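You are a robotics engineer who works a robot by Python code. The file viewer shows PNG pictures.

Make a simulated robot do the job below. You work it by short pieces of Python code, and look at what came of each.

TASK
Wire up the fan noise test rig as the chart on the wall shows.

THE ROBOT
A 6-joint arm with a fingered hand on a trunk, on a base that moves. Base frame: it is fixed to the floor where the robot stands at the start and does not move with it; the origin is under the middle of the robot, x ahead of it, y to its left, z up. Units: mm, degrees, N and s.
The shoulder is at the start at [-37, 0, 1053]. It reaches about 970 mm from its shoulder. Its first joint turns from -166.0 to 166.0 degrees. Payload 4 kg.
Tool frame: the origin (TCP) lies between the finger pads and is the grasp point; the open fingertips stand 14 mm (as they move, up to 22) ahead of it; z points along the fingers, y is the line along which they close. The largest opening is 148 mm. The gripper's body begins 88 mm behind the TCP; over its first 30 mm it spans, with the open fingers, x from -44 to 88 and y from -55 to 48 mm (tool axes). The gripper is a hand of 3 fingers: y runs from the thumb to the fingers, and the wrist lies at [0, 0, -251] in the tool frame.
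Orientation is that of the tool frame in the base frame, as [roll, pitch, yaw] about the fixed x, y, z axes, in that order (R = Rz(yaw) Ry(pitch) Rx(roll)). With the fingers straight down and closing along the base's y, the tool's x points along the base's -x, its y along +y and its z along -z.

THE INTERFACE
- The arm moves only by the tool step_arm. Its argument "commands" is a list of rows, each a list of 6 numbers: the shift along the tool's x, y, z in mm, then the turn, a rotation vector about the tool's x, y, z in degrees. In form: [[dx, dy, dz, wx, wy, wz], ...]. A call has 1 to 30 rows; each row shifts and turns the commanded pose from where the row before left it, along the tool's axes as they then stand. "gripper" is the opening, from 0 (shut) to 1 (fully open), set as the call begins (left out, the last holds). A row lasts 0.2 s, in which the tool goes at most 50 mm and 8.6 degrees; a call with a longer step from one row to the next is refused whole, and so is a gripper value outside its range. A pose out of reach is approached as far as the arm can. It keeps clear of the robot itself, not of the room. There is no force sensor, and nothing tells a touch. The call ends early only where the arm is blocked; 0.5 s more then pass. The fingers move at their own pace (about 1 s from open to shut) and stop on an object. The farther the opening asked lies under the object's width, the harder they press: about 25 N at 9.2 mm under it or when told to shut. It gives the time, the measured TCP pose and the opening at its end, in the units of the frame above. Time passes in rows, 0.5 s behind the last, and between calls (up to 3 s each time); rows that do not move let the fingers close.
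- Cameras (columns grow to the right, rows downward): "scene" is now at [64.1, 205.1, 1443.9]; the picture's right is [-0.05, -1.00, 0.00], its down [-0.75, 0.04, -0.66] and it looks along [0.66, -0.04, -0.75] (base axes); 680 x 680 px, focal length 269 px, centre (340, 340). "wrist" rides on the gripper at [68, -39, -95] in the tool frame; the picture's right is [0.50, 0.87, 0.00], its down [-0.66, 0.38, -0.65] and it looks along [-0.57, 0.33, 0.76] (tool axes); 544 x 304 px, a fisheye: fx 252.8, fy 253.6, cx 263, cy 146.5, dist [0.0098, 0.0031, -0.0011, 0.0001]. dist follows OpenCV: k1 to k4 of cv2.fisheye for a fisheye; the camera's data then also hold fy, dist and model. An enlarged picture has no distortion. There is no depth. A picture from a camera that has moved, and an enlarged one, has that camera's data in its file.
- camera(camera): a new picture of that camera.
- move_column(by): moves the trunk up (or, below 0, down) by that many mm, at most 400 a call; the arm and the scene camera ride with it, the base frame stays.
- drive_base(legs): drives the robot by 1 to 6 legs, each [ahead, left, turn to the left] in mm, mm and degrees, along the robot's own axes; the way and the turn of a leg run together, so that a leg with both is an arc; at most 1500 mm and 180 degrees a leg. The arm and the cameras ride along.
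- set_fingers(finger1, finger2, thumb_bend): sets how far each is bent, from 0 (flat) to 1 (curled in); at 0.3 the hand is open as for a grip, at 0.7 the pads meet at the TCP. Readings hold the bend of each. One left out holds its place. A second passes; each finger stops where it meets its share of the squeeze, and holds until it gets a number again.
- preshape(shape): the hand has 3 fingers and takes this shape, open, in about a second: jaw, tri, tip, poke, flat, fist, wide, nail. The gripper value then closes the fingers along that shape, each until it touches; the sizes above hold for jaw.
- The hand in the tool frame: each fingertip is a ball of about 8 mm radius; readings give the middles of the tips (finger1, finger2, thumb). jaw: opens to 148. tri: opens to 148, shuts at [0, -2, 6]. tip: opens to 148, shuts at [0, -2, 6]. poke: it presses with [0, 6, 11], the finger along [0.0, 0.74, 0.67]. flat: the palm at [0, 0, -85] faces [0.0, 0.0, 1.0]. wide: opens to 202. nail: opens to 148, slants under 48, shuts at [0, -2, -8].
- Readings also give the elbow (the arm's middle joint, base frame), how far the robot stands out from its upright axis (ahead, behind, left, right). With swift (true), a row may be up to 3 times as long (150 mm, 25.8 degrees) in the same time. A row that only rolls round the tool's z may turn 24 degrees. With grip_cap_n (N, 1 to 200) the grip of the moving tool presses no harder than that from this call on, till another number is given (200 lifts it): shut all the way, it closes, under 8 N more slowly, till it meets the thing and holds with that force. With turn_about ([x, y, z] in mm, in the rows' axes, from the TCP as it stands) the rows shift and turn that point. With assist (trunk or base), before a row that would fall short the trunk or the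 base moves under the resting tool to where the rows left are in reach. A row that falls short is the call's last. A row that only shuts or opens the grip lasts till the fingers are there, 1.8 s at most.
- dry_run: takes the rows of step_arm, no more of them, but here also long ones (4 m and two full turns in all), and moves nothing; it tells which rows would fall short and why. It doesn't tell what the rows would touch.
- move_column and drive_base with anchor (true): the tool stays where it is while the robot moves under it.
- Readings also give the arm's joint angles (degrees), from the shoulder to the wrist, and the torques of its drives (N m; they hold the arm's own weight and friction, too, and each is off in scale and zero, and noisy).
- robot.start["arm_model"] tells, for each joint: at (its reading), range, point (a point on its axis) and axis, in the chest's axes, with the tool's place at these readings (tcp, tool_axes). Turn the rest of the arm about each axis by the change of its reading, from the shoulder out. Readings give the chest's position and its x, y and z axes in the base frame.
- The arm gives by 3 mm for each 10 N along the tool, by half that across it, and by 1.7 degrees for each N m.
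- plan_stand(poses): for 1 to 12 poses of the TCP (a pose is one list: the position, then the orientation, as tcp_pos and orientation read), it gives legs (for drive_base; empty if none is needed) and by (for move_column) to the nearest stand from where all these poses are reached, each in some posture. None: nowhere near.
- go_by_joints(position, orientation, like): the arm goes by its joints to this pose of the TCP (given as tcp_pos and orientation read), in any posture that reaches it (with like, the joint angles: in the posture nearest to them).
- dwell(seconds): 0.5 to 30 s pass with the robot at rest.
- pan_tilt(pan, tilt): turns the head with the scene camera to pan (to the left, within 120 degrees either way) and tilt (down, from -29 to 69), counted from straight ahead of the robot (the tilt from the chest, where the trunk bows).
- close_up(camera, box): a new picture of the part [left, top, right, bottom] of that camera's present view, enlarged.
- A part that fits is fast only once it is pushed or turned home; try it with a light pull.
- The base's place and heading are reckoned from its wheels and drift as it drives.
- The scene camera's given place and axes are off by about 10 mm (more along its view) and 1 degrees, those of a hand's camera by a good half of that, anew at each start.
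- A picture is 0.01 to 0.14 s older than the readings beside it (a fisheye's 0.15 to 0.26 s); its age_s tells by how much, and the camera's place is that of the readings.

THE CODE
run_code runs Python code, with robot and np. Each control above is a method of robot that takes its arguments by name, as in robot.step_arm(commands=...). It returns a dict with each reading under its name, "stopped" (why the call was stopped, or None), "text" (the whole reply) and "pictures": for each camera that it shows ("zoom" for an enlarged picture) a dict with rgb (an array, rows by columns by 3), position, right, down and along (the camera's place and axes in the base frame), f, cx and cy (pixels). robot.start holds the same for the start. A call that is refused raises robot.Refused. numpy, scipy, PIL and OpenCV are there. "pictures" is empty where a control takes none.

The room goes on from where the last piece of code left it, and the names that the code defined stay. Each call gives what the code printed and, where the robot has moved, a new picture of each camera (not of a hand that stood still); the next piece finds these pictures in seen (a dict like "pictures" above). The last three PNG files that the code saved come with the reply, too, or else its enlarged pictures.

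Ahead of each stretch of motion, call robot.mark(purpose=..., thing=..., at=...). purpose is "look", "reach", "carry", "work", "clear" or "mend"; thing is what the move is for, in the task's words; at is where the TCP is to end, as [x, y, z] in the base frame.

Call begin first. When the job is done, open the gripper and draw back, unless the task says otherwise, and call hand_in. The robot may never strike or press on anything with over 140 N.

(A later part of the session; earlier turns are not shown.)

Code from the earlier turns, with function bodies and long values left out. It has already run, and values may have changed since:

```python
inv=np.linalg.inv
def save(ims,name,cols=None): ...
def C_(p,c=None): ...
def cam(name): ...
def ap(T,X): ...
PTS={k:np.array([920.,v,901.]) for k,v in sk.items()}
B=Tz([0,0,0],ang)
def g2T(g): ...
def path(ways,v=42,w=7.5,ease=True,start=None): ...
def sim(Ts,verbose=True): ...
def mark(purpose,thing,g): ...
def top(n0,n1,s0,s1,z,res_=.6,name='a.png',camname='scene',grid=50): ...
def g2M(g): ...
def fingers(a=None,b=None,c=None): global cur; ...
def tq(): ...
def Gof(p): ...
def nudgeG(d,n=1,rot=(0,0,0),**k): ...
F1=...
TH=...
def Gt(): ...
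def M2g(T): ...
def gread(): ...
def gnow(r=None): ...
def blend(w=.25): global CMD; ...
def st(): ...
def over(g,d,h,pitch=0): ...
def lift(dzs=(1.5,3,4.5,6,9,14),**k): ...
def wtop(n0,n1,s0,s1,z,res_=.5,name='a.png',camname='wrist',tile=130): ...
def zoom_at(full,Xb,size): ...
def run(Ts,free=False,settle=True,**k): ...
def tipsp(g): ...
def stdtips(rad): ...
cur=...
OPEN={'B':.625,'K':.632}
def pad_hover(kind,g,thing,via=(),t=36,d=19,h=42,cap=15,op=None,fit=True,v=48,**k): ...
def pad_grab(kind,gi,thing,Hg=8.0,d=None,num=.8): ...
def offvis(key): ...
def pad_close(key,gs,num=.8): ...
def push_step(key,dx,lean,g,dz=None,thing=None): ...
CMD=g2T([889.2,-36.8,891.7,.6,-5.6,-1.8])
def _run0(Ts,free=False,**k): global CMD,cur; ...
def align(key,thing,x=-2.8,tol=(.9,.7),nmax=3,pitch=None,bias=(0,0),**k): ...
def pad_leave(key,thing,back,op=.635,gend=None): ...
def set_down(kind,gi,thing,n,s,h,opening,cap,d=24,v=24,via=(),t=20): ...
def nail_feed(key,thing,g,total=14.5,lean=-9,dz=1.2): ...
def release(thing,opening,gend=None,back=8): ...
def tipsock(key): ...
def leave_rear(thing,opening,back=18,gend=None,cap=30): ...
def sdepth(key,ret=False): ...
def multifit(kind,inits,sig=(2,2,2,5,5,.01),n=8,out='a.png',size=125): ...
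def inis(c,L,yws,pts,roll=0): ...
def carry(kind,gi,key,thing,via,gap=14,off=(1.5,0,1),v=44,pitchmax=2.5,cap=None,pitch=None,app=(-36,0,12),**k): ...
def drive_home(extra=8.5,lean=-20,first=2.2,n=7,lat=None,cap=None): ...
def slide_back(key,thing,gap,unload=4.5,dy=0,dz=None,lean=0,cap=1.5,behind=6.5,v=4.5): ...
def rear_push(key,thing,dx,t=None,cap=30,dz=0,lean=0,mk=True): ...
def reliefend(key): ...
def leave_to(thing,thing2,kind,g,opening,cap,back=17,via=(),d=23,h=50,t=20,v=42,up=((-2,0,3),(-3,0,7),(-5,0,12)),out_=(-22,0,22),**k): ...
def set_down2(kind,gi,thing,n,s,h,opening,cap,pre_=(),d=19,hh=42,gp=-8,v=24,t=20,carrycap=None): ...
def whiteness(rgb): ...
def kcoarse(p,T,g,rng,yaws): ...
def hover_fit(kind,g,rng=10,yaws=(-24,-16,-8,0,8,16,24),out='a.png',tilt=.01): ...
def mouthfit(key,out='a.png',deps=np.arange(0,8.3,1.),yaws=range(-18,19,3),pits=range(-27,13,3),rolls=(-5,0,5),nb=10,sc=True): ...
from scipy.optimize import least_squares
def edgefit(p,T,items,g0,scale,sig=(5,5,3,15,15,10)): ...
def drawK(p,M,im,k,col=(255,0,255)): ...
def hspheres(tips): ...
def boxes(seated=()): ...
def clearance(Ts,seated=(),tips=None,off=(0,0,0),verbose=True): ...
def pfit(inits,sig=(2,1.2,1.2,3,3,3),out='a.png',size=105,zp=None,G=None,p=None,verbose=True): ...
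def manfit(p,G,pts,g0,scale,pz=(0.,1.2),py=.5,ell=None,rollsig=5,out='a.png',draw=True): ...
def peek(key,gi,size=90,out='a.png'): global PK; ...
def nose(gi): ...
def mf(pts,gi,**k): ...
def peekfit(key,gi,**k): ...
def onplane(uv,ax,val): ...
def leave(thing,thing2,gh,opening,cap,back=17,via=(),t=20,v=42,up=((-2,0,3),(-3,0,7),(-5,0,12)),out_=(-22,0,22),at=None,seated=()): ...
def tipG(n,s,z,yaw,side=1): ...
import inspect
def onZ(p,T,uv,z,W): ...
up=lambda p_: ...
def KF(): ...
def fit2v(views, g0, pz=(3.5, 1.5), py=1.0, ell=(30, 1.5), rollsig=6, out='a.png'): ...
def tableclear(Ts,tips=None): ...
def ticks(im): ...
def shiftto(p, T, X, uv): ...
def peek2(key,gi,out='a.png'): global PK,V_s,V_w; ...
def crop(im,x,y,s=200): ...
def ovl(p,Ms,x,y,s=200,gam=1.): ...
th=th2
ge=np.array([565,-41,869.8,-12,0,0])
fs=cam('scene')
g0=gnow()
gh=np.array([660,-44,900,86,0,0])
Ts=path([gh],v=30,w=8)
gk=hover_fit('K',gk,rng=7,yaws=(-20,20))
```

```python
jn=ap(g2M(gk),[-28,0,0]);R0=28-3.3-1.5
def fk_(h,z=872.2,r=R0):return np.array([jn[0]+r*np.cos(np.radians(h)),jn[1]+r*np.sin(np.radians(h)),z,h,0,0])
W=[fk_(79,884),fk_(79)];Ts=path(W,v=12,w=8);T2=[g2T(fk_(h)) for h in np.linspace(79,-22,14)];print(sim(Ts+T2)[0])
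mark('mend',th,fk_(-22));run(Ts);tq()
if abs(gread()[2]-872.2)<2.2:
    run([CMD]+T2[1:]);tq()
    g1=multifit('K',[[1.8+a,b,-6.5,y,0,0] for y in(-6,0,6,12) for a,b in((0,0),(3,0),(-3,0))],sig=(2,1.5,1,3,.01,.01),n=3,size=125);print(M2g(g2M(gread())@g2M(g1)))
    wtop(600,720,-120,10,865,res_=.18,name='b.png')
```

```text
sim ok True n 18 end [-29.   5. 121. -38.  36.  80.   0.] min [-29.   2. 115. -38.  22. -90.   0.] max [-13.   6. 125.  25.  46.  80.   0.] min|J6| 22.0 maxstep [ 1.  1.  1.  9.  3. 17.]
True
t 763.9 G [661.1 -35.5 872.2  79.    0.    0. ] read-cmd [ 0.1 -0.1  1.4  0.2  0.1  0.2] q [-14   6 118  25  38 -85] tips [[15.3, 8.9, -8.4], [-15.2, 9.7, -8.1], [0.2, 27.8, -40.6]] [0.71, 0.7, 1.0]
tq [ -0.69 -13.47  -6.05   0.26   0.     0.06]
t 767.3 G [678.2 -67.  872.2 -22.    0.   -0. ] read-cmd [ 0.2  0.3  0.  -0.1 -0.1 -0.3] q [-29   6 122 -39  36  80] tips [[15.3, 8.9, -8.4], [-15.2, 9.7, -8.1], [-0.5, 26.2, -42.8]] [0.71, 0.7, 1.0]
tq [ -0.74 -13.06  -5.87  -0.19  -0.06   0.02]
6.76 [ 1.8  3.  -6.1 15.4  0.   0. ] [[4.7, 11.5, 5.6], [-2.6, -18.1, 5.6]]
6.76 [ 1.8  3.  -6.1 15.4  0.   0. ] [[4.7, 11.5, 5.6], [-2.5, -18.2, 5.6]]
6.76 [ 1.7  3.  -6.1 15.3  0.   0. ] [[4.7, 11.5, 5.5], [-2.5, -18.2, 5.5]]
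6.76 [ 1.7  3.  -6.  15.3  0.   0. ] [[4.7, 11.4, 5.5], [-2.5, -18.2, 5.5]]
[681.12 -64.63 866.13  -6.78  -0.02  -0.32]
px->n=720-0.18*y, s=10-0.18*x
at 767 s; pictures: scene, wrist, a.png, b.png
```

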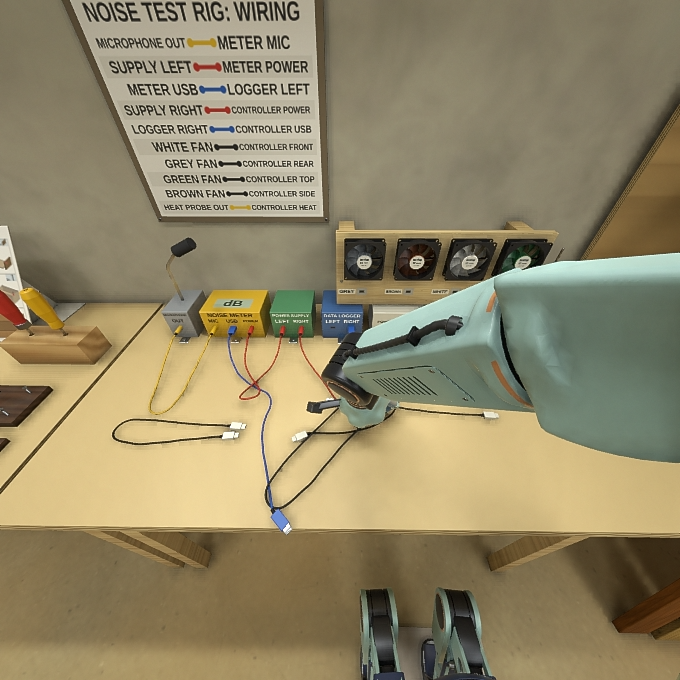

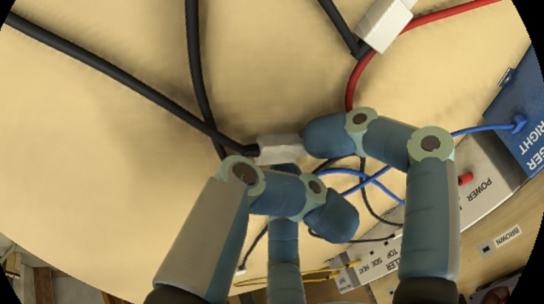

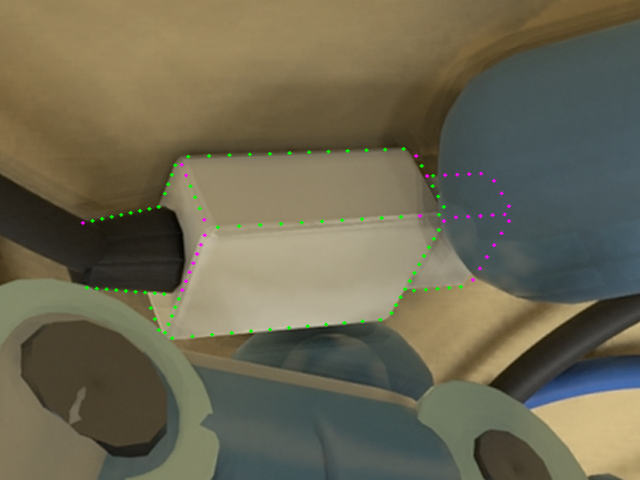

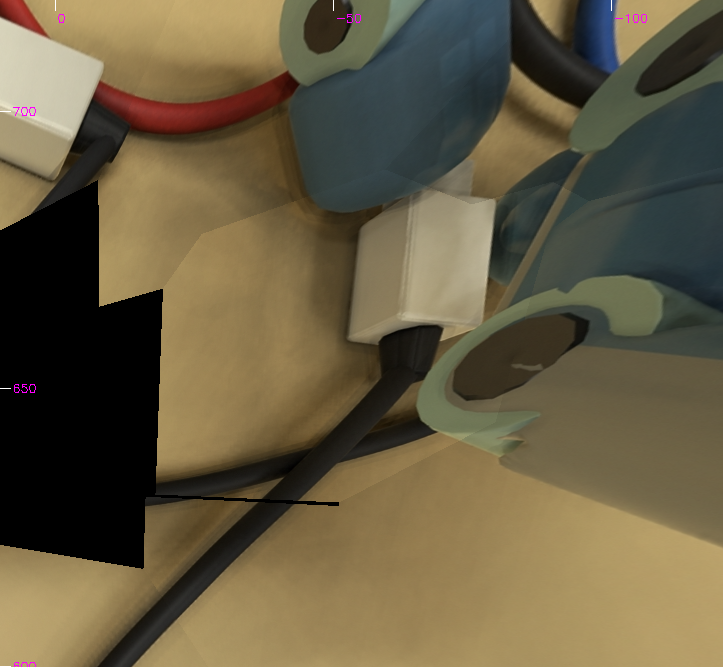

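```python
gk=M2g(g2M(gread())@g2M(g1));gk[2]=865.25;gk[4:]=0
def pg(gk,x,y,z,dyaw=0):P=ap(g2M(gk),[x,y,0]);return np.array([P[0],P[1],z,gk[3]+dyaw,0,0])
W=[pg(gk,-7,0,872.6,-2),pg(gk,-19,0,871.2,-1),pg(gk,-30,1.2,870.4,-7)];Ts=path(W,v=7,w=7);print(sim(Ts)[0]);mark('reach',th,W[-1]);run(Ts);tq()
def atplug(gk,size=100):
    g0=M2g(inv(g2M(gread()))@g2M(gk));g0[4:]=0;print('expect',g0.round(1),'read',gread().round(1))
    g1=multifit('K',[g0+[0,0,0,y,0,0] for y in(-4,0,4)]+[g0+[1,1,0,0,0,0],g0+[-1,-1,0,0,0,0]],sig=(1.5,1.5,.7,2,.01,.01),n=5,size=size);print('joint in G',ap(g2M(g1),[-29.65,0,0]).round(1));return g1
g1=atplug(gk)
```

```text
sim ok True n 7 end [-31.   2. 127. -39.  32.  75.   0.] min [-31.   2. 121. -39.  29.  64.   0.] max [-28.   5. 127. -35.  36.  80.   0.] min|J6| 29.0 maxstep [1. 1. 1. 2. 3. 7.]
True
t 769.3 G [651.5 -59.9 870.4 -13.8   0.    0. ] read-cmd [ 0.3 -0.1  1.4 -0.4 -0.1  0. ] q [-31   2 127 -40  32  76] tips [[15.3, 8.9, -8.4], [-15.2, 9.7, -8.1], [-0.5, 26.2, -42.8]] [0.71, 0.7, 1.0]
tq [ -1.14 -11.59  -5.68  -0.17  -0.06   0.08]
expect [29.6  2.7 -6.6  7.4  0.   0. ] read [651.7 -60.  871.8 -14.1  -0.1   0. ]
4.68 [29.7  3.4 -4.8  7.1  0.   0. ] [[-24.8, 15.0, 4.2], [-27.7, -15.4, 4.2]]
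4.67 [30.5  3.  -5.2  7.1  0.   0. ] [[-25.5, 15.5, 4.6], [-28.4, -14.8, 4.6]]
4.63 [31.1  2.8 -5.5  7.2  0.   0. ] [[-26.0, 15.9, 4.9], [-29.0, -14.5, 4.9]]
4.62 [31.1  2.7 -5.5  7.1  0.   0. ] [[-26.1, 15.9, 5.0], [-29.0, -14.5, 4.9]]
joint in G [ 0.3 -0.2 -4.8]
at 769 s; pictures: scene, wrist, a.png
```

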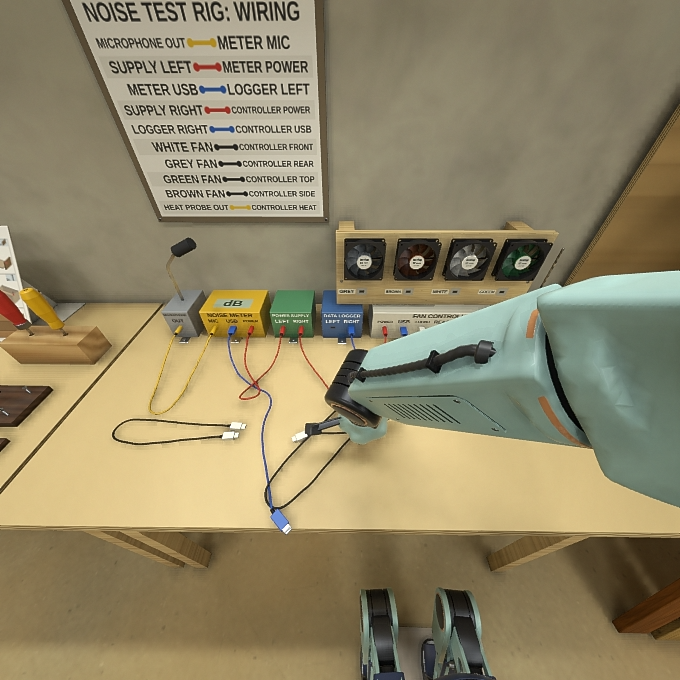

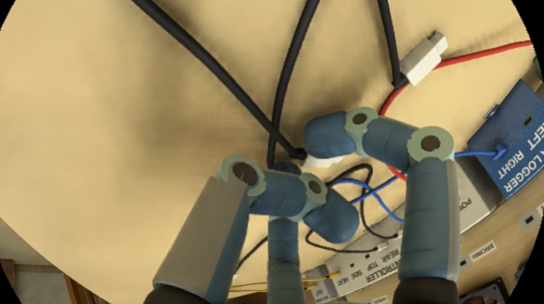

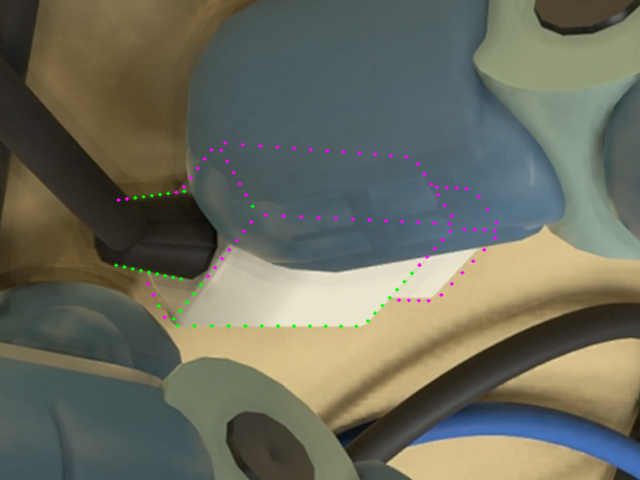

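```python
nudgeG([.7,0,-.9]);tq();gi=atplug(gk)
if -5.7<gi[2]<-3.8:
    fingers(.97,None,.97);tq()
    full=cam('wrist');G=Gof(full);p=zoom_at(full,ap(G,[12,0,-4]),100);save(up(p),'b.png')
```

```text
t 770.2 G [652.2 -60.1 869.5 -13.8   0.    0. ] read-cmd [ 0.1  0.5  0.6 -0.2 -0.1 -0.1] q [-31   2 127 -40  32  76] tips [[15.3, 8.9, -8.4], [-15.2, 9.7, -8.1], [-0.5, 26.2, -42.8]] [0.71, 0.7, 1.0]
tq [ -1.04 -10.9   -5.4   -0.05  -0.09   0.05]
expect [29.3  2.  -4.9  7.2  0.   0. ] read [652.2 -59.5 870.1 -13.9  -0.1  -0.1]
4.81 [30.4  3.7 -4.4  8.   0.   0. ] [[-25.2, 15.3, 3.9], [-28.7, -15.1, 3.9]]
4.81 [30.1  3.8 -4.2  7.9  0.   0. ] [[-25.0, 15.1, 3.7], [-28.4, -15.3, 3.7]]
4.8 [30.5  3.7 -4.5  8.2  0.   0. ] [[-25.3, 15.3, 3.9], [-28.8, -15.0, 3.9]]
4.79 [30.6  3.6 -4.5  8.   0.   0. ] [[-25.4, 15.4, 4.0], [-28.8, -14.9, 4.0]]
joint in G [ 1.  -0.4 -4.4]
t 771.5 G [652.2 -60.1 869.5 -13.8   0.    0. ] read-cmd [ 0.2  0.6  0.1 -0.2  0.   0. ] q [-31   2 127 -40  32  76] tips [[7.2, 3.0, -14.3], [-7.0, 3.2, -14.4], [0.1, 27.1, -44.5]] [0.77, 0.76, 1.0]
tips in G [[-4.3, 7.2, 3.0], [-4.1, -7.0, 3.2], [8.0, 0.1, 39.6]]
tq [ -0.6  -11.28  -5.67  -0.16  -0.11   0.06]
at 772 s; pictures: scene, wrist, a.png, b.png
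```

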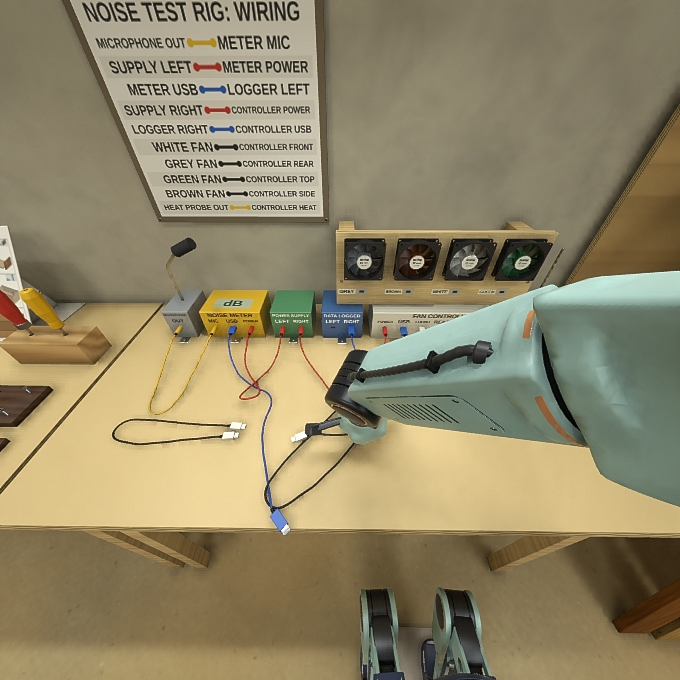

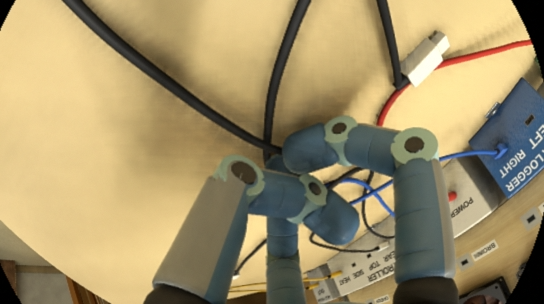

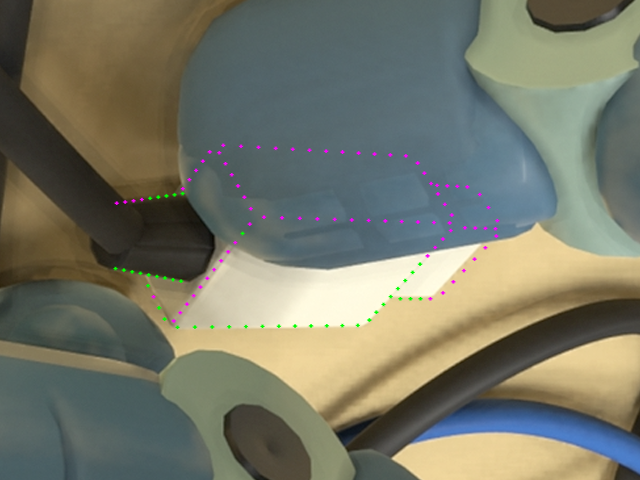

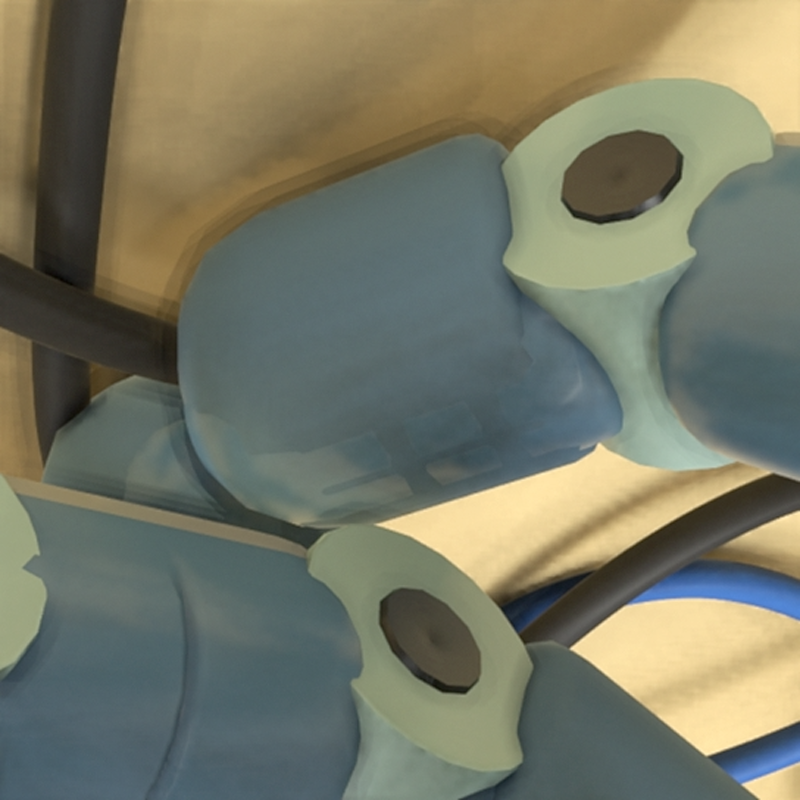

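```python
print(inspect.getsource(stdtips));print(F1,TH,OPEN)
for n in('h0','h1','h2','h3','h4','hcurl','r0','Rn'):
    d=globals()[n];print(n,list(d.keys())[:8],d.get('fingertips'),d.get('bend'))
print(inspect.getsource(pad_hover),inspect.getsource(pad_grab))
full=cam('wrist');G=Gof(full);print(C_(full)['position'],ap(inv(G),C_(full)['position']))
```

```text
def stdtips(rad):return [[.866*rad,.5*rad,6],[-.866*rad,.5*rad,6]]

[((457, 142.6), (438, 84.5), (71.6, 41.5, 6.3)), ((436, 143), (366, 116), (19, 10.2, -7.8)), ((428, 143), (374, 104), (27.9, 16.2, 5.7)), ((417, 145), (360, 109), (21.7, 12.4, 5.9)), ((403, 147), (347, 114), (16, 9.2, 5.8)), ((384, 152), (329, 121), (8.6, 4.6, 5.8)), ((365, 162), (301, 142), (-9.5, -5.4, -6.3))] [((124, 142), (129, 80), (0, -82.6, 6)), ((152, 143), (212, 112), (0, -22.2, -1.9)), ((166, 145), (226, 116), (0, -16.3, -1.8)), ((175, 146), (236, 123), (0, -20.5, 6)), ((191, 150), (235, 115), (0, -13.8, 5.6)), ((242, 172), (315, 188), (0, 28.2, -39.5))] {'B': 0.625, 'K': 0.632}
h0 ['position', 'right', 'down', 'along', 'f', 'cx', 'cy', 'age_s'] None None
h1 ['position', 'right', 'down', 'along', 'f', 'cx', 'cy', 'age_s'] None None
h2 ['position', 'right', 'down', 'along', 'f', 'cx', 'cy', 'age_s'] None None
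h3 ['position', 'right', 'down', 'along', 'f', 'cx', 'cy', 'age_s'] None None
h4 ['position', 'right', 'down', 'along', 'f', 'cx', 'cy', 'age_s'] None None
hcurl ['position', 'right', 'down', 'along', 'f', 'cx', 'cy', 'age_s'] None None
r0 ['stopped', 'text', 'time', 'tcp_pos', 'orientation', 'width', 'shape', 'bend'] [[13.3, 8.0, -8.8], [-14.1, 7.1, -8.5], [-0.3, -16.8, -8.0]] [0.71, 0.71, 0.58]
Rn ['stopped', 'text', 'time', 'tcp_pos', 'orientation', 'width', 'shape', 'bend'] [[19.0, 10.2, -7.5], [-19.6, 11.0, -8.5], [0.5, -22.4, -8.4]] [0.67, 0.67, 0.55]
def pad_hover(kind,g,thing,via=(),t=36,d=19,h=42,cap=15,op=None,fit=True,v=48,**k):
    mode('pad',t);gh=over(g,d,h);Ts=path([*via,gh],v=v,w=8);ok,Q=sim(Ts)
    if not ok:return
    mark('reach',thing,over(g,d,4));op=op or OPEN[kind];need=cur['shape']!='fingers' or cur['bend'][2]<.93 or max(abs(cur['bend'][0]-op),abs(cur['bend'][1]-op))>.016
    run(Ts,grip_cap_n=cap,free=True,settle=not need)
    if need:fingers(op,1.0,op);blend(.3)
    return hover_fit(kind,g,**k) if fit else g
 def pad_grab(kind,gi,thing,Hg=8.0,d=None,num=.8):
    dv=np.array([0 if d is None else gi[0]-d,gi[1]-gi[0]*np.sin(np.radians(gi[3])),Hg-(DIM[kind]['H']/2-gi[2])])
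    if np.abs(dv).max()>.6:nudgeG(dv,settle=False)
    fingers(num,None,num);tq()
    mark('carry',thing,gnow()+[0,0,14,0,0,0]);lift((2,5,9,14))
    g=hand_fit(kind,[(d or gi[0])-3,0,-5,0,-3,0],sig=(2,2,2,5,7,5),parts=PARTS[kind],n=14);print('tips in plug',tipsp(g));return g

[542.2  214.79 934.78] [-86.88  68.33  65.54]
at 772 s; pictures: none, as the robot has not moved
```

```python
def fishray(uv):
    x=np.array([(uv[0]-263)/252.8,(uv[1]-146.5)/253.6]);td=np.linalg.norm(x);t=td
    for _ in range(5):t=td/(1+.0098*t**2+.0031*t**4-.0011*t**6)
    d=np.r_[x/td*np.sin(t),np.cos(t)];R=np.array([[.5,.87,0],[-.66,.38,-.65],[-.57,.33,.76]]).T;return R@d
o=np.array([68,-39,-95.]);er=np.array([.866,.5,0]);nn=np.array([.5,-.866,0])
def hub(uv,off):d=fishray(uv);X=o+d*(off-o@nn)/(d@nn);return np.array([X@er,X[2]])
ex=[((429,144),(359,118),(15.3,8.9,-8.4)),((414,145),(340,127),(7.2,3,-14.3)),((417,145),(344,124),(8.7,3.9,-11))]
for off in(11,):
    P=[]
    for a,b,t in F1+ex:
        A,Bq,T_=hub(a,off),hub(b,off),np.array([np.array(t)@er,t[2]]);P.append((A,Bq,T_))
        print(A.round(1),Bq.round(1),T_.round(1),'L',np.linalg.norm(Bq-A).round(1),np.linalg.norm(T_-Bq).round(1),'ang',np.degrees(np.arctan2(-(Bq-A)[0],(Bq-A)[1])).round(1),np.degrees(np.arctan2(-(T_-Bq)[0],(T_-Bq)[1])).round(1))
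As=np.array([p_[0] for p_ in P]);s=least_squares(lambda x:np.linalg.norm(As-x[:2],axis=1)-x[2],[38,-90,50]);print(s.x,np.abs(s.fun).max())
print([np.degrees(np.arctan2(-(a-s.x[:2])[0],(a-s.x[:2])[1])).round(1) for a in As])
```

```text
[ 67.1 -52.8] [ 76.1 -27.2] [82.8  6.3] L 27.1 34.2 ang -19.4 -11.2
[ 61.7 -49.8] [ 47.1 -27.1] [21.6 -7.8] L 27.0 32.0 ang 32.7 53.0
[ 59.7 -48.6] [ 51.8 -22.8] [32.3  5.7] L 27.0 34.6 ang 17.0 34.5
[ 56.5 -47.6] [ 46.5 -22.2] [25.   5.9] L 27.3 35.4 ang 21.6 37.4
[ 52.6 -46.2] [ 41.4 -21.8] [18.5  5.8] L 26.8 35.9 ang 24.7 39.7
[ 46.9 -45.1] [ 34.3 -21.4] [9.7 5.8] L 26.8 36.6 ang 27.9 42.2
[ 40.6 -45.8] [ 22.4 -26. ] [-10.9  -6.3] L 26.8 38.7 ang 42.6 59.3
[ 59.8 -49.1] [ 44.6 -26.5] [17.7 -8.4] L 27.1 32.5 ang 33.9 56.0
[ 55.8 -47.2] [ 37.3 -26.9] [  7.7 -14.3] L 27.4 32.1 ang 42.4 66.9
[ 56.5 -47.6] [ 39.  -26.3] [  9.5 -11. ] L 27.6 33.2 ang 39.5 62.6
[ 43.93 -84.36  38.98] 0.4240721093030757
[np.float64(-36.3), np.float64(-27.2), np.float64(-23.8), np.float64(-18.9), np.float64(-12.8), np.float64(-4.3), np.float64(5.0), np.float64(-24.2), np.float64(-17.6), np.float64(-18.9)]
at 772 s; pictures: none, as the robot has not moved
```

```python
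def reopen(thing,gk,h=30,d=None,op=.135,rng=7,yaws=(-16,16)):
    g0=gnow();gh=g0+[0,0,865.25+h-g0[2],0,0,0] if d is None else over(gk,d,h);mark('mend',thing,over(gk,29,5))
    run([CMD,g2T(g0+[0,0,5,0,0,0]),g2T(g0+[0,0,13,0,0,0])],settle=False);run(path([gh],v=12,ease=False)+[g2T(gh)],gripper=op,grip_cap_n=30,free=True,settle=False);fingers(None,1.0,None);blend(.3)
    return hover_fit('K',gk,rng=rng,yaws=yaws)
gk=reopen(th,gk,h=32,d=24);wtop(600,720,-120,10,865,res_=.18,name='b.png')
```

```text
t 772.5 G [652.2 -60.1 882.5 -13.8   0.    0. ] read-cmd [-0.6 -0.6  1.  -0.2 -0.1  0. ] q [-31   1 126 -38  34  74] tips [[7.2, 3.0, -14.3], [-7.0, 3.2, -14.4], [-0.4, 26.8, -43.1]] [0.77, 0.76, 1.0]
t 773.2 G [657.3 -61.7 897.4  -6.8   0.   -0. ] read-cmd [-0.1  0.3  0.6 -0.1 -0.  -0.1] q [-29  -1 126 -33  33  60] tips [[15.0, 9.2, -8.2], [-15.5, 9.1, -8.1], [-0.1, -17.1, -7.8]] [0.7, 0.7, 0.58]
t 774.4 G [657.3 -61.7 897.4  -6.8   0.   -0. ] read-cmd [-0.1  0.3  0.5 -0.2 -0.  -0.1] q [-29  -1 126 -33  33  61] tips [[15.0, 9.2, -8.2], [-15.5, 9.1, -8.1], [0.0, 26.9, -38.0]] [0.7, 0.7, 1.0]
tips in G [[3.6, 15.0, -0.6], [3.6, -15.5, -0.7], [10.1, 0.0, 33.5]]
K [678.  -56.7 864.5  15.9   0.    0. ] score 7.4 table by vision 860.6
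px->n=720-0.18*y, s=10-0.18*x
at 774 s; pictures: scene, wrist, a.png, b.png
```

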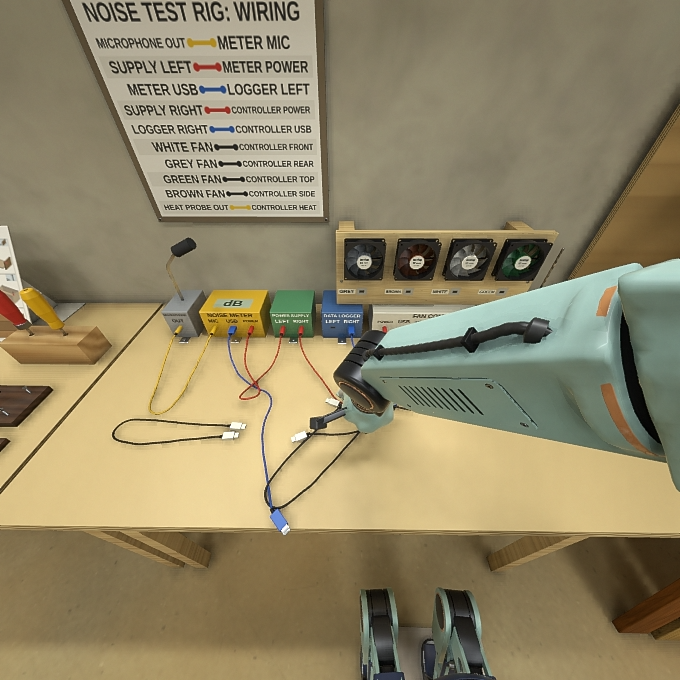

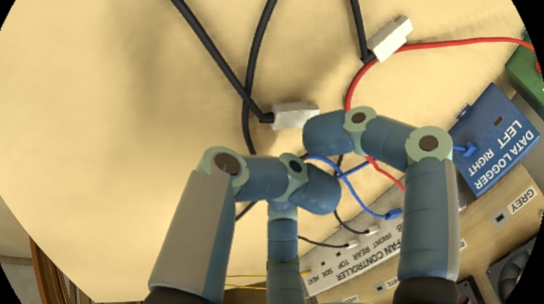

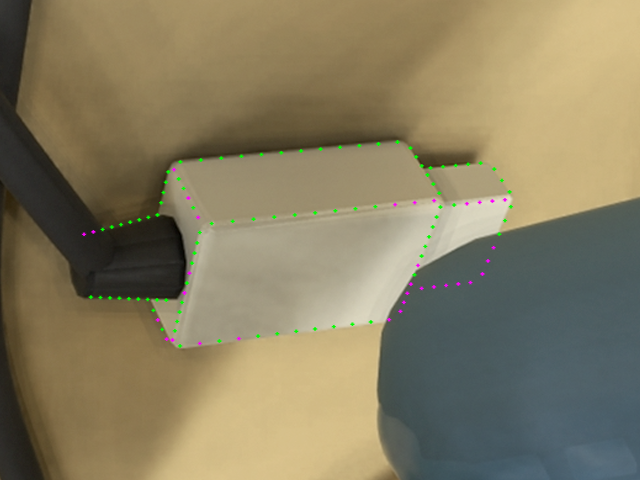

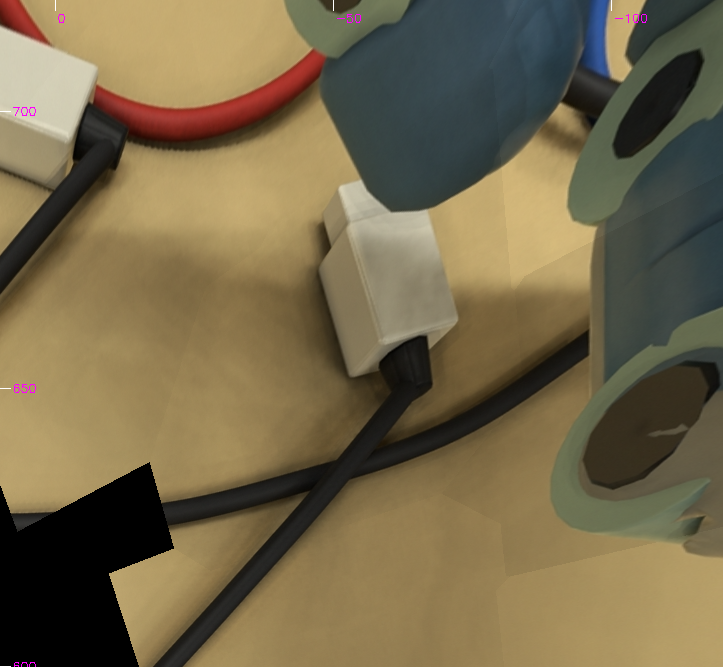

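```python
gk=np.array([677.5,-56.3,865.25,16,0,0]);jn=ap(g2M(gk),[-29.65,0,0]);R0=29.65-4-3.6
W=[fk_(15,882,R0),fk_(15,872.4,R0)];Ts=path(W,v=10,w=8)
W2=[fk_(2,872.2,R0),fk_(-11,872.2,R0),fk_(-20,872,R0-1.5),fk_(-17,871,10),fk_(-16,870.2,1.2)];T2=path(W2,start=W[-1],v=7,w=7.5);print(sim(Ts+T2)[0])
mark('mend',th,W2[-1]);run(Ts+T2[1:],grip_cap_n=10);tq()
gk2=np.r_[jn[:2]+29.65*np.array([np.cos(np.radians(-13)),np.sin(np.radians(-13))]),865.25,-13,0,0];gi=atplug(gk2)
```

```text
sim ok True n 16 end [-31.   2. 127. -40.  32.  78.   0.] min [-31.  -1. 124. -40.  22.  22.   0.] max [-23.   3. 127. -18.  34.  78.   0.] min|J6| 22.0 maxstep [ 2.  1.  1.  6.  3. 13.]
True
t 778.3 G [650.2 -64.8 870.2 -16.    0.    0. ] read-cmd [ 0.6 -0.5  1.7  0.1 -0.1  0. ] q [-30   2 127 -40  32  78] tips [[15.0, 9.2, -8.2], [-15.1, 9.9, -8.9], [-0.9, 27.7, -40.6]] [0.7, 0.7, 1.0]
tq [ -0.94 -10.13  -5.     0.12   0.04   0.07]
expect [27.7  1.8 -6.7  2.9  0.   0. ] read [650.8 -65.3 871.9 -15.9  -0.1   0. ]
5.0 [27.4  0.9 -4.7  1.   0.   0. ] [[-23.5, 14.5, 4.1], [-23.6, -15.6, 5.0]]
5.0 [27.3  0.9 -4.7  1.   0.   0. ] [[-23.5, 14.5, 4.1], [-23.6, -15.6, 5.0]]
5.0 [27.4  0.9 -4.7  1.   0.   0. ] [[-23.5, 14.5, 4.1], [-23.6, -15.6, 5.0]]
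5.0 [27.4  0.9 -4.7  1.   0.   0. ] [[-23.5, 14.5, 4.1], [-23.6, -15.6, 5.0]]
joint in G [-2.3  0.4 -4.7]
at 778 s; pictures: scene, wrist, a.png
```

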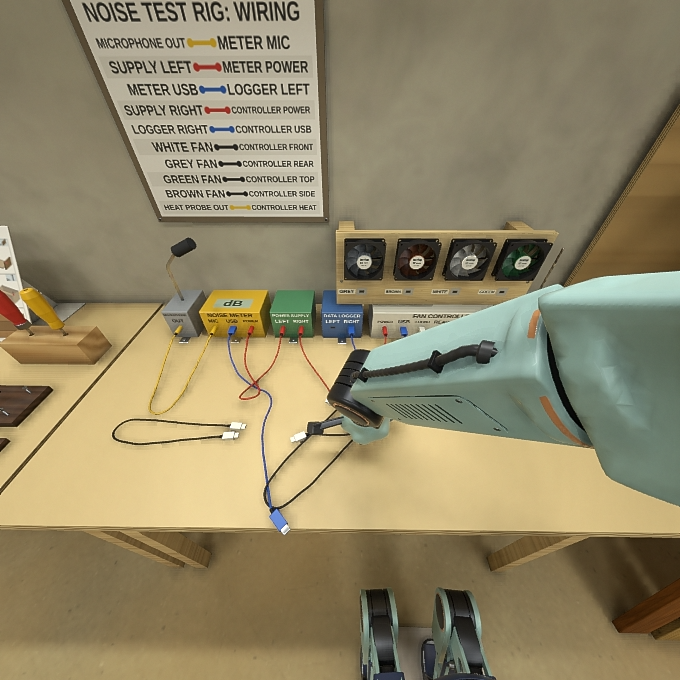

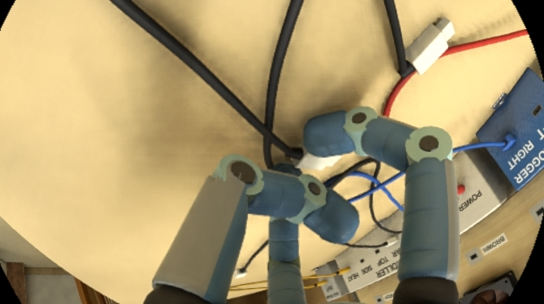

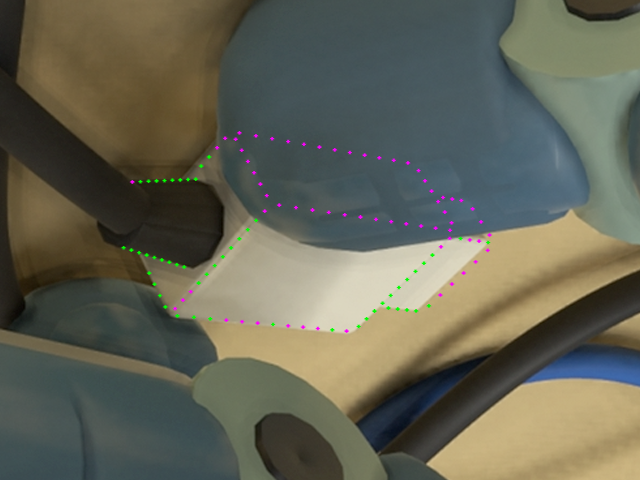

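```python
def atplug(gk=None,g0=None,size=100,zt=865.25):
    zr=zt-gread()[2]
    if g0 is None:g0=M2g(inv(g2M(gread()))@g2M(gk));g0[4:]=0
    g0=np.array(g0,float);g0[2]=zr;print('expect',g0.round(1),'read',gread().round(1))
    g1=multifit('K',[g0+[0,0,0,y,0,0] for y in(-4,0,4)]+[g0+[1.5,0,0,0,0,0],g0+[-1.5,0,0,0,0,0]],sig=(1.5,1.5,.5,2,.01,.01),n=5,size=size)
    r=g1[:3]-np.array([-86.9,68.3,65.5]);g1[:3]+=r*(zr-g1[2])/r[2]*.75;print('at bench height',g1.round(1),tipsp(g1),'joint in G',ap(g2M(g1),[-29.65,0,0]).round(1));return g1
nudgeG([2.,-.4,-1.]);tq();gi=atplug(g0=[28,0,0,1,0,0])
```

```text
t 779.0 G [652.  -65.7 869.2 -16.    0.    0. ] read-cmd [ 0.2 -0.7  0.4  0.1 -0.1  0. ] q [-30   2 127 -40  32  77] tips [[15.0, 9.2, -8.2], [-15.3, 9.1, -8.7], [0.3, 27.5, -42.8]] [0.7, 0.71, 1.0]
tq [ -0.9  -10.09  -5.19  -0.02  -0.04   0.1 ]
expect [28.   0.  -4.4  1.   0.   0. ] read [652.2 -66.4 869.6 -15.9  -0.1   0. ]
5.09 [26.3  1.4 -4.4  0.7  0.   0. ] [[-22.5, 13.8, 3.8], [-23.2, -16.5, 4.3]]
5.06 [26.3  1.5 -4.4  0.6  0.   0. ] [[-22.5, 13.8, 3.8], [-23.1, -16.5, 4.2]]
5.06 [26.2  1.5 -4.3  0.6  0.   0. ] [[-22.5, 13.8, 3.7], [-23.0, -16.5, 4.2]]
5.05 [26.2  1.5 -4.3  0.6  0.   0. ] [[-22.4, 13.7, 3.7], [-23.0, -16.6, 4.1]]
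at bench height [26.3  1.4 -4.4  0.7  0.   0. ] [[-22.5, 13.8, 3.8], [-23.1, -16.5, 4.2]] joint in G [-3.3  1.1 -4.4]
at 779 s; pictures: scene, wrist, a.png
```

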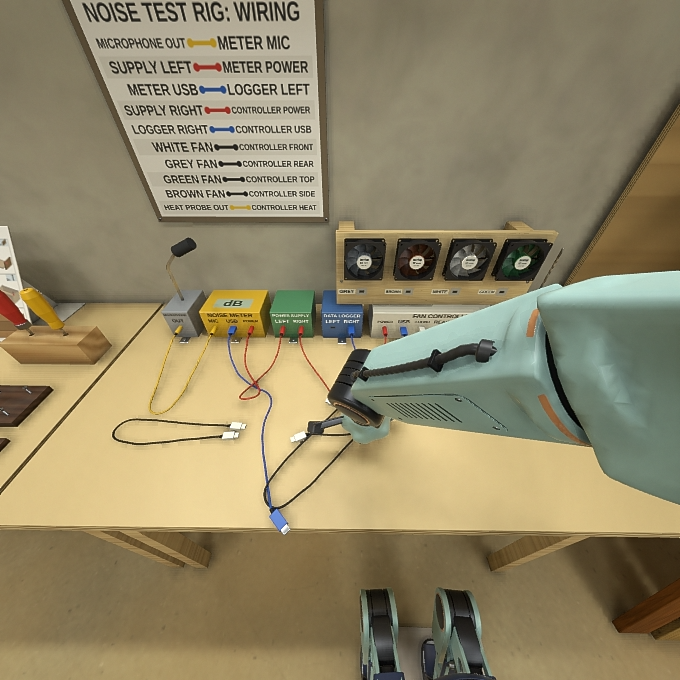

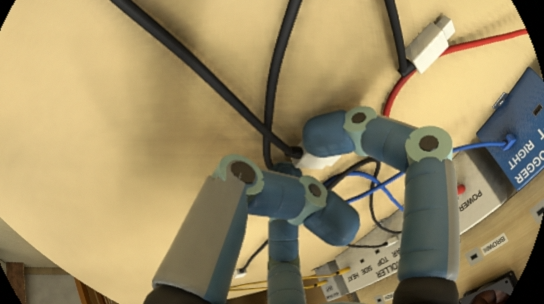

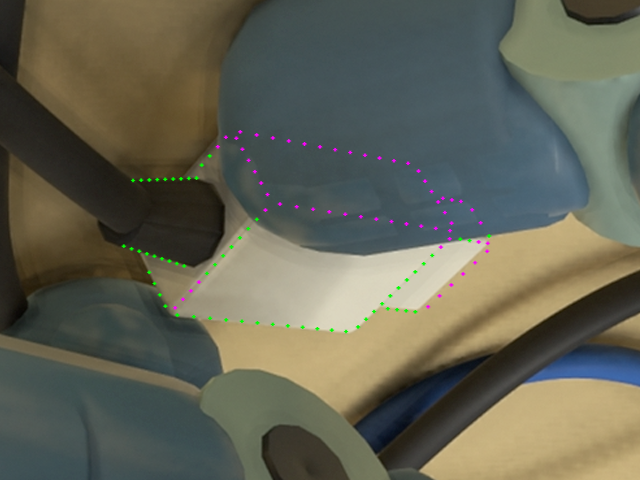

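```python
nudgeG([-2.,.4,.2],settle=True);tq();gi=atplug(g0=[29,0,0,1,0,0],zt=gread()[2]-5.)
fingers(.86,None,.86);tq()
full=cam('wrist');G=Gof(full);p=zoom_at(full,ap(G,[12,0,-4]),100);save(up(p),'b.png')
```

```text
t 780.0 G [650.2 -64.8 869.4 -16.    0.    0. ] read-cmd [-0.5 -1.4 -0.2  0.1 -0.1  0. ] q [-31   2 127 -40  32  78] tips [[15.0, 9.2, -8.2], [-15.5, 9.6, -8.1], [0.3, 27.5, -42.8]] [0.7, 0.7, 1.0]
tq [-1.17 -9.73 -4.6   0.22 -0.14  0.05]
expect [29.  0. -5.  1.  0.  0.] read [649.7 -66.2 869.2 -15.9  -0.1   0. ]
5.09 [26.9  1.  -4.3  1.   0.   0. ] [[-23.0, 14.4, 3.7], [-23.2, -16.1, 3.7]]
5.08 [27.   1.  -4.3  1.   0.   0. ] [[-23.1, 14.4, 3.7], [-23.3, -16.1, 3.8]]
5.08 [26.9  1.1 -4.2  1.   0.   0. ] [[-23.0, 14.4, 3.6], [-23.1, -16.1, 3.7]]
5.08 [26.9  1.  -4.3  1.1  0.   0. ] [[-23.1, 14.4, 3.7], [-23.2, -16.1, 3.7]]
at bench height [27.8  0.5 -4.8  1.   0.   0. ] [[-23.9, 14.9, 4.2], [-24.1, -15.6, 4.3]] joint in G [-1.8 -0.1 -4.8]
t 781.1 G [650.2 -64.8 869.4 -16.    0.    0. ] read-cmd [ 0.7 -0.8  1.7  0.1 -0.1  0. ] q [-31   2 127 -40  32  78] tips [[13.7, 8.5, -6.4], [-14.1, 9.6, -7.4], [0.6, 26.7, -42.5]] [0.71, 0.71, 1.0]
tips in G [[3.6, 13.7, -2.5], [4.3, -14.1, -1.2], [8.3, 0.6, 37.6]]
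tq [-1.47 -7.56 -3.29  0.5  -0.16  0.13]
at 781 s; pictures: scene, wrist, a.png, b.png
```

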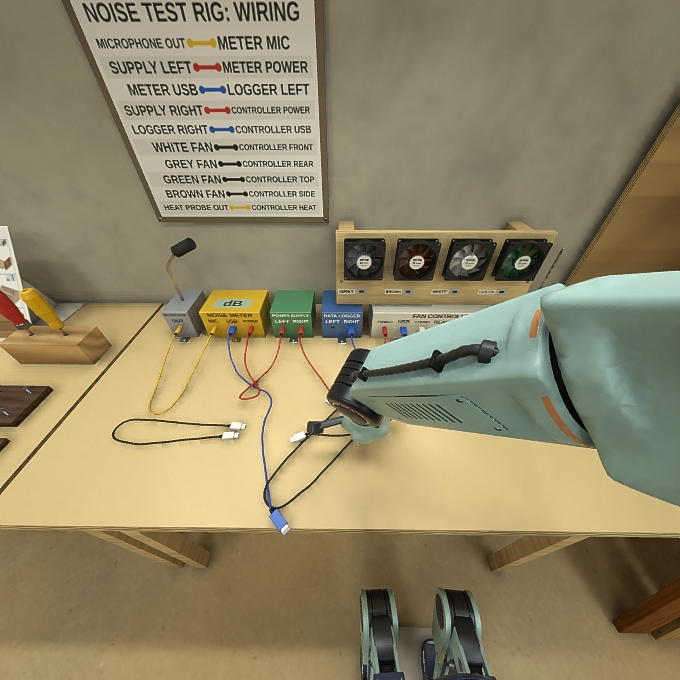

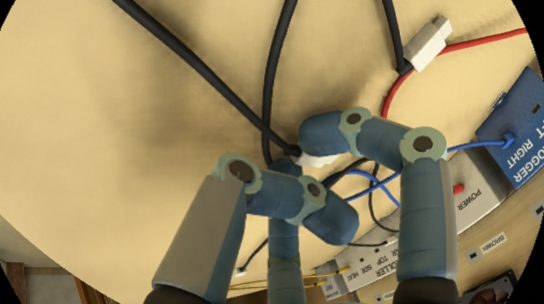

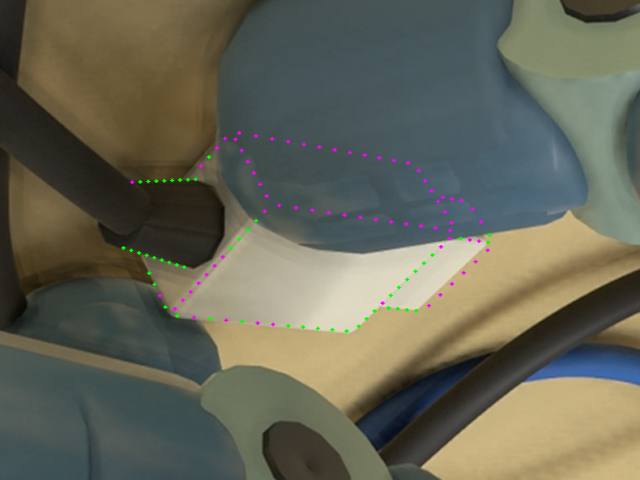

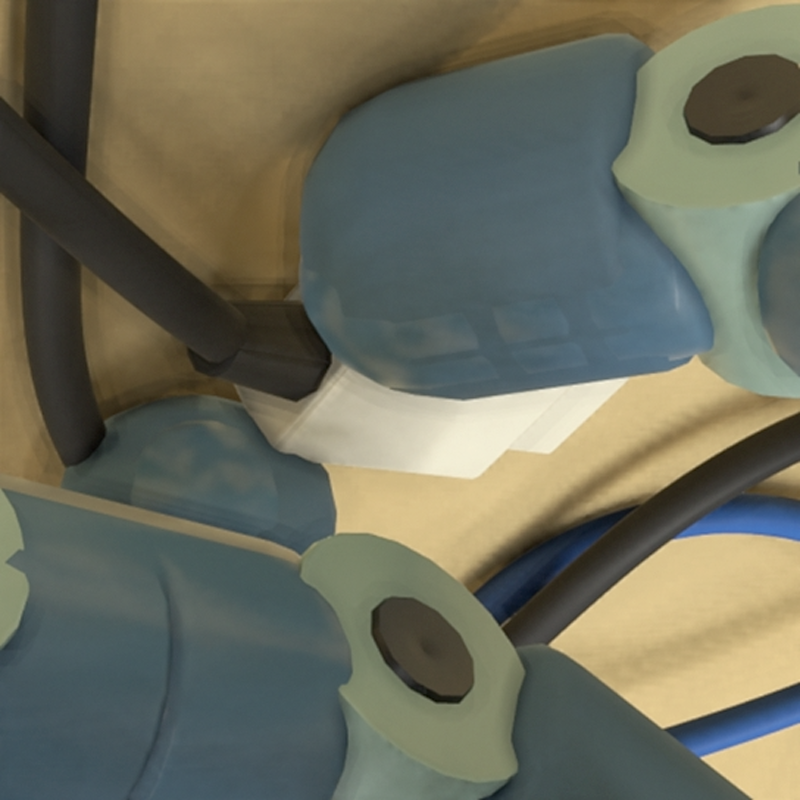

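```python
nudgeG([-.8,0,2.2]);tq();print(ap(inv(Gt()),np.array(cur['fingertips'])).round(1).tolist());gi=atplug(g0=[29,0,0,1,0,0],zt=gread()[2]-6.3)
```

```text
t 782.0 G [649.4 -64.6 871.6 -16.    0.   -0. ] read-cmd [-0.4 -0.8  1.1  0.1  0.   0. ] q [-31   2 127 -40  32  77] tips [[14.0, 6.9, -7.1], [-13.3, 7.3, -5.6], [0.6, 26.7, -42.5]] [0.71, 0.71, 1.0]
tq [ -1.01 -10.19  -4.65   0.24   0.05   0.07]
[[1.8, 14.0, -2.4], [2.7, -13.3, -3.7], [8.3, 0.6, 37.6]]
expect [29.   0.  -6.3  1.   0.   0. ] read [648.9 -65.4 872.7 -15.9  -0.    0. ]
4.55 [26.3 -0.  -6.7 -2.7  0.   0. ] [[-25.1, 12.9, 4.2], [-22.9, -14.4, 3.0]]
4.5 [26.8 -0.4 -7.  -2.7  0.   0. ] [[-25.6, 13.2, 4.6], [-23.4, -14.1, 3.3]]
4.5 [26.8 -0.4 -7.  -2.7  0.   0. ] [[-25.7, 13.2, 4.6], [-23.5, -14.0, 3.3]]
4.49 [26.9 -0.4 -7.  -2.7  0.   0. ] [[-25.7, 13.2, 4.6], [-23.6, -14.0, 3.4]]
at bench height [25.8  0.2 -6.4 -2.7  0.   0. ] [[-24.6, 12.6, 4.0], [-22.4, -14.6, 2.7]] joint in G [-3.8  1.6 -6.4]
at 782 s; pictures: scene, wrist, a.png
```

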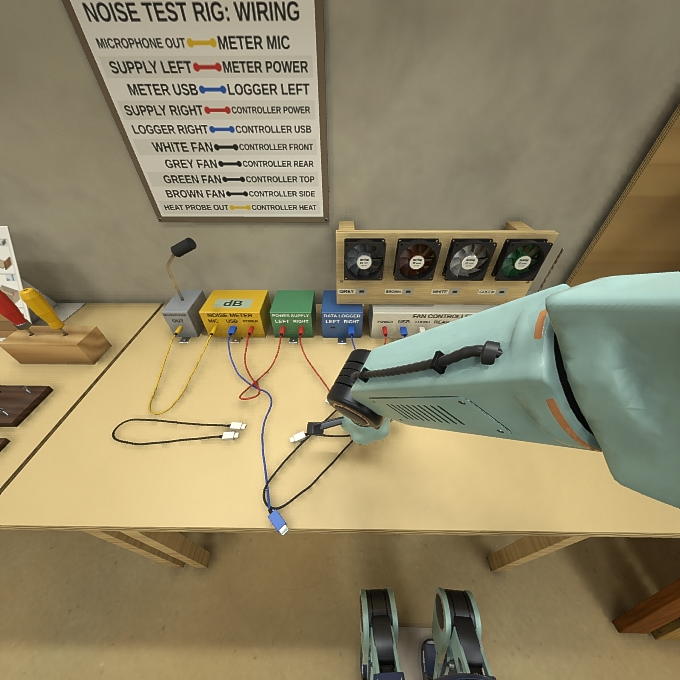

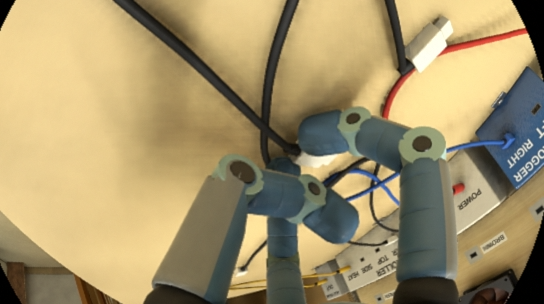

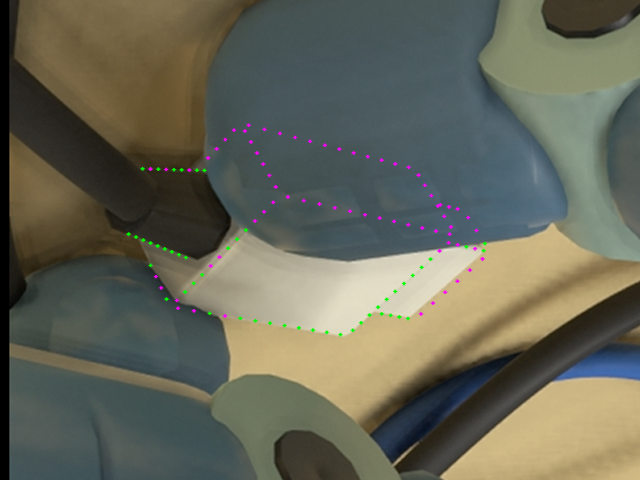

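```python
mark('carry',th,gnow()+[0,0,14,0,0,0]);lift((1.5,3,5,8,11,14))
g1=multifit('K',inis([4,1,-6.5],22,(-8,0,8),(-10,0,10)),sig=(1.5,1.5,1.5,4,5,6),n=4,size=100)
```

```text
t 783.7 G [649.4 -64.6 885.6 -16.    0.   -0. ] read-cmd [-0.  -0.8 -1.   0.1  0.   0.1] q [-31   0 126 -38  34  75] tips [[13.2, 7.3, -7.4], [-14.5, 6.4, -5.6], [-0.3, 27.6, -41.5]] [0.71, 0.71, 1.0]
tq [ -0.79 -10.83  -6.03  -0.21  -0.15   0.1 ]
[[2.1, 13.2, -2.0], [1.9, -14.5, -4.0], [9.5, -0.3, 37.0]]
6.27 [25.2 -1.2 -6.3 -7.8 18.   0.2] [[-24.9, 11.2, -3.6], [-20.9, -16.3, -4.4]]
6.04 [24.1  1.5 -4.4 -0.9 -7.8  7.9] [[-21.7, 12.0, 3.8], [-21.8, -15.8, 5.6]]
6.04 [26.5 -2.8 -5.8 -6.8 -8.7 -0.4] [[-25.2, 12.9, 7.8], [-22.5, -14.6, 5.2]]
5.49 [27.4 -1.  -6.4 -2.9 -6.4  8.1] [[-25.3, 13.8, 5.4], [-24.3, -13.9, 7.2]]
at 784 s; pictures: scene, wrist, a.png
```

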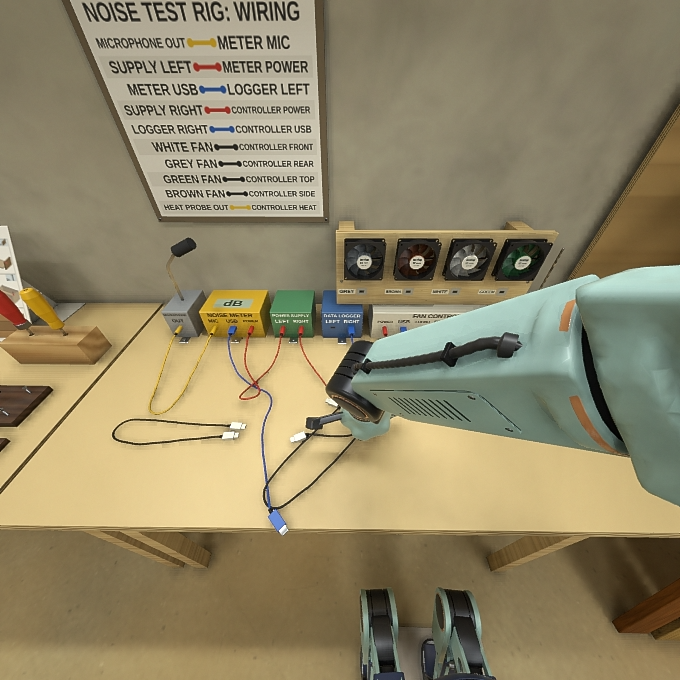

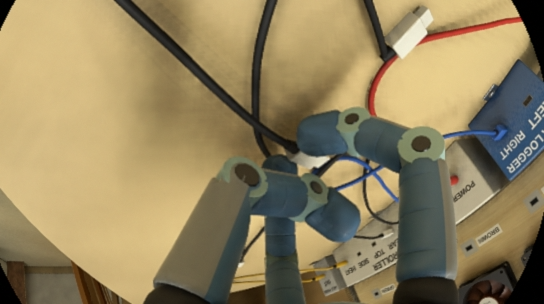

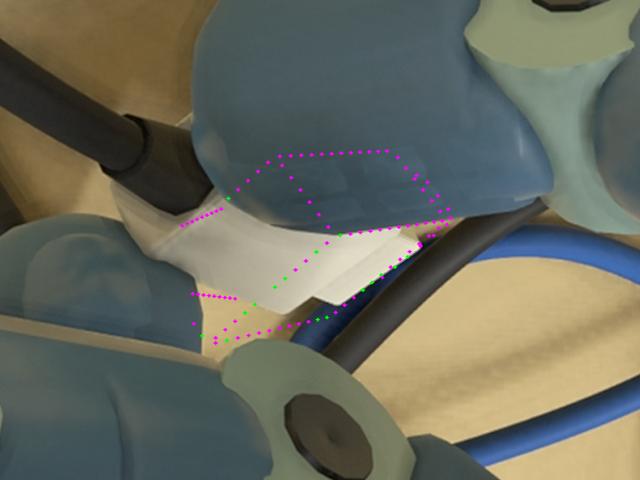

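```python
def handpic(c=(14,-2,-4),size=91,out='a.png'):
    global HP
    full=cam('wrist');G=Gof(full);p=zoom_at(full,ap(G,c),size);HP=(p,G);save(ticks(up(p)),out)
handpic()
```

```text
at 784 s; pictures: a.png
```

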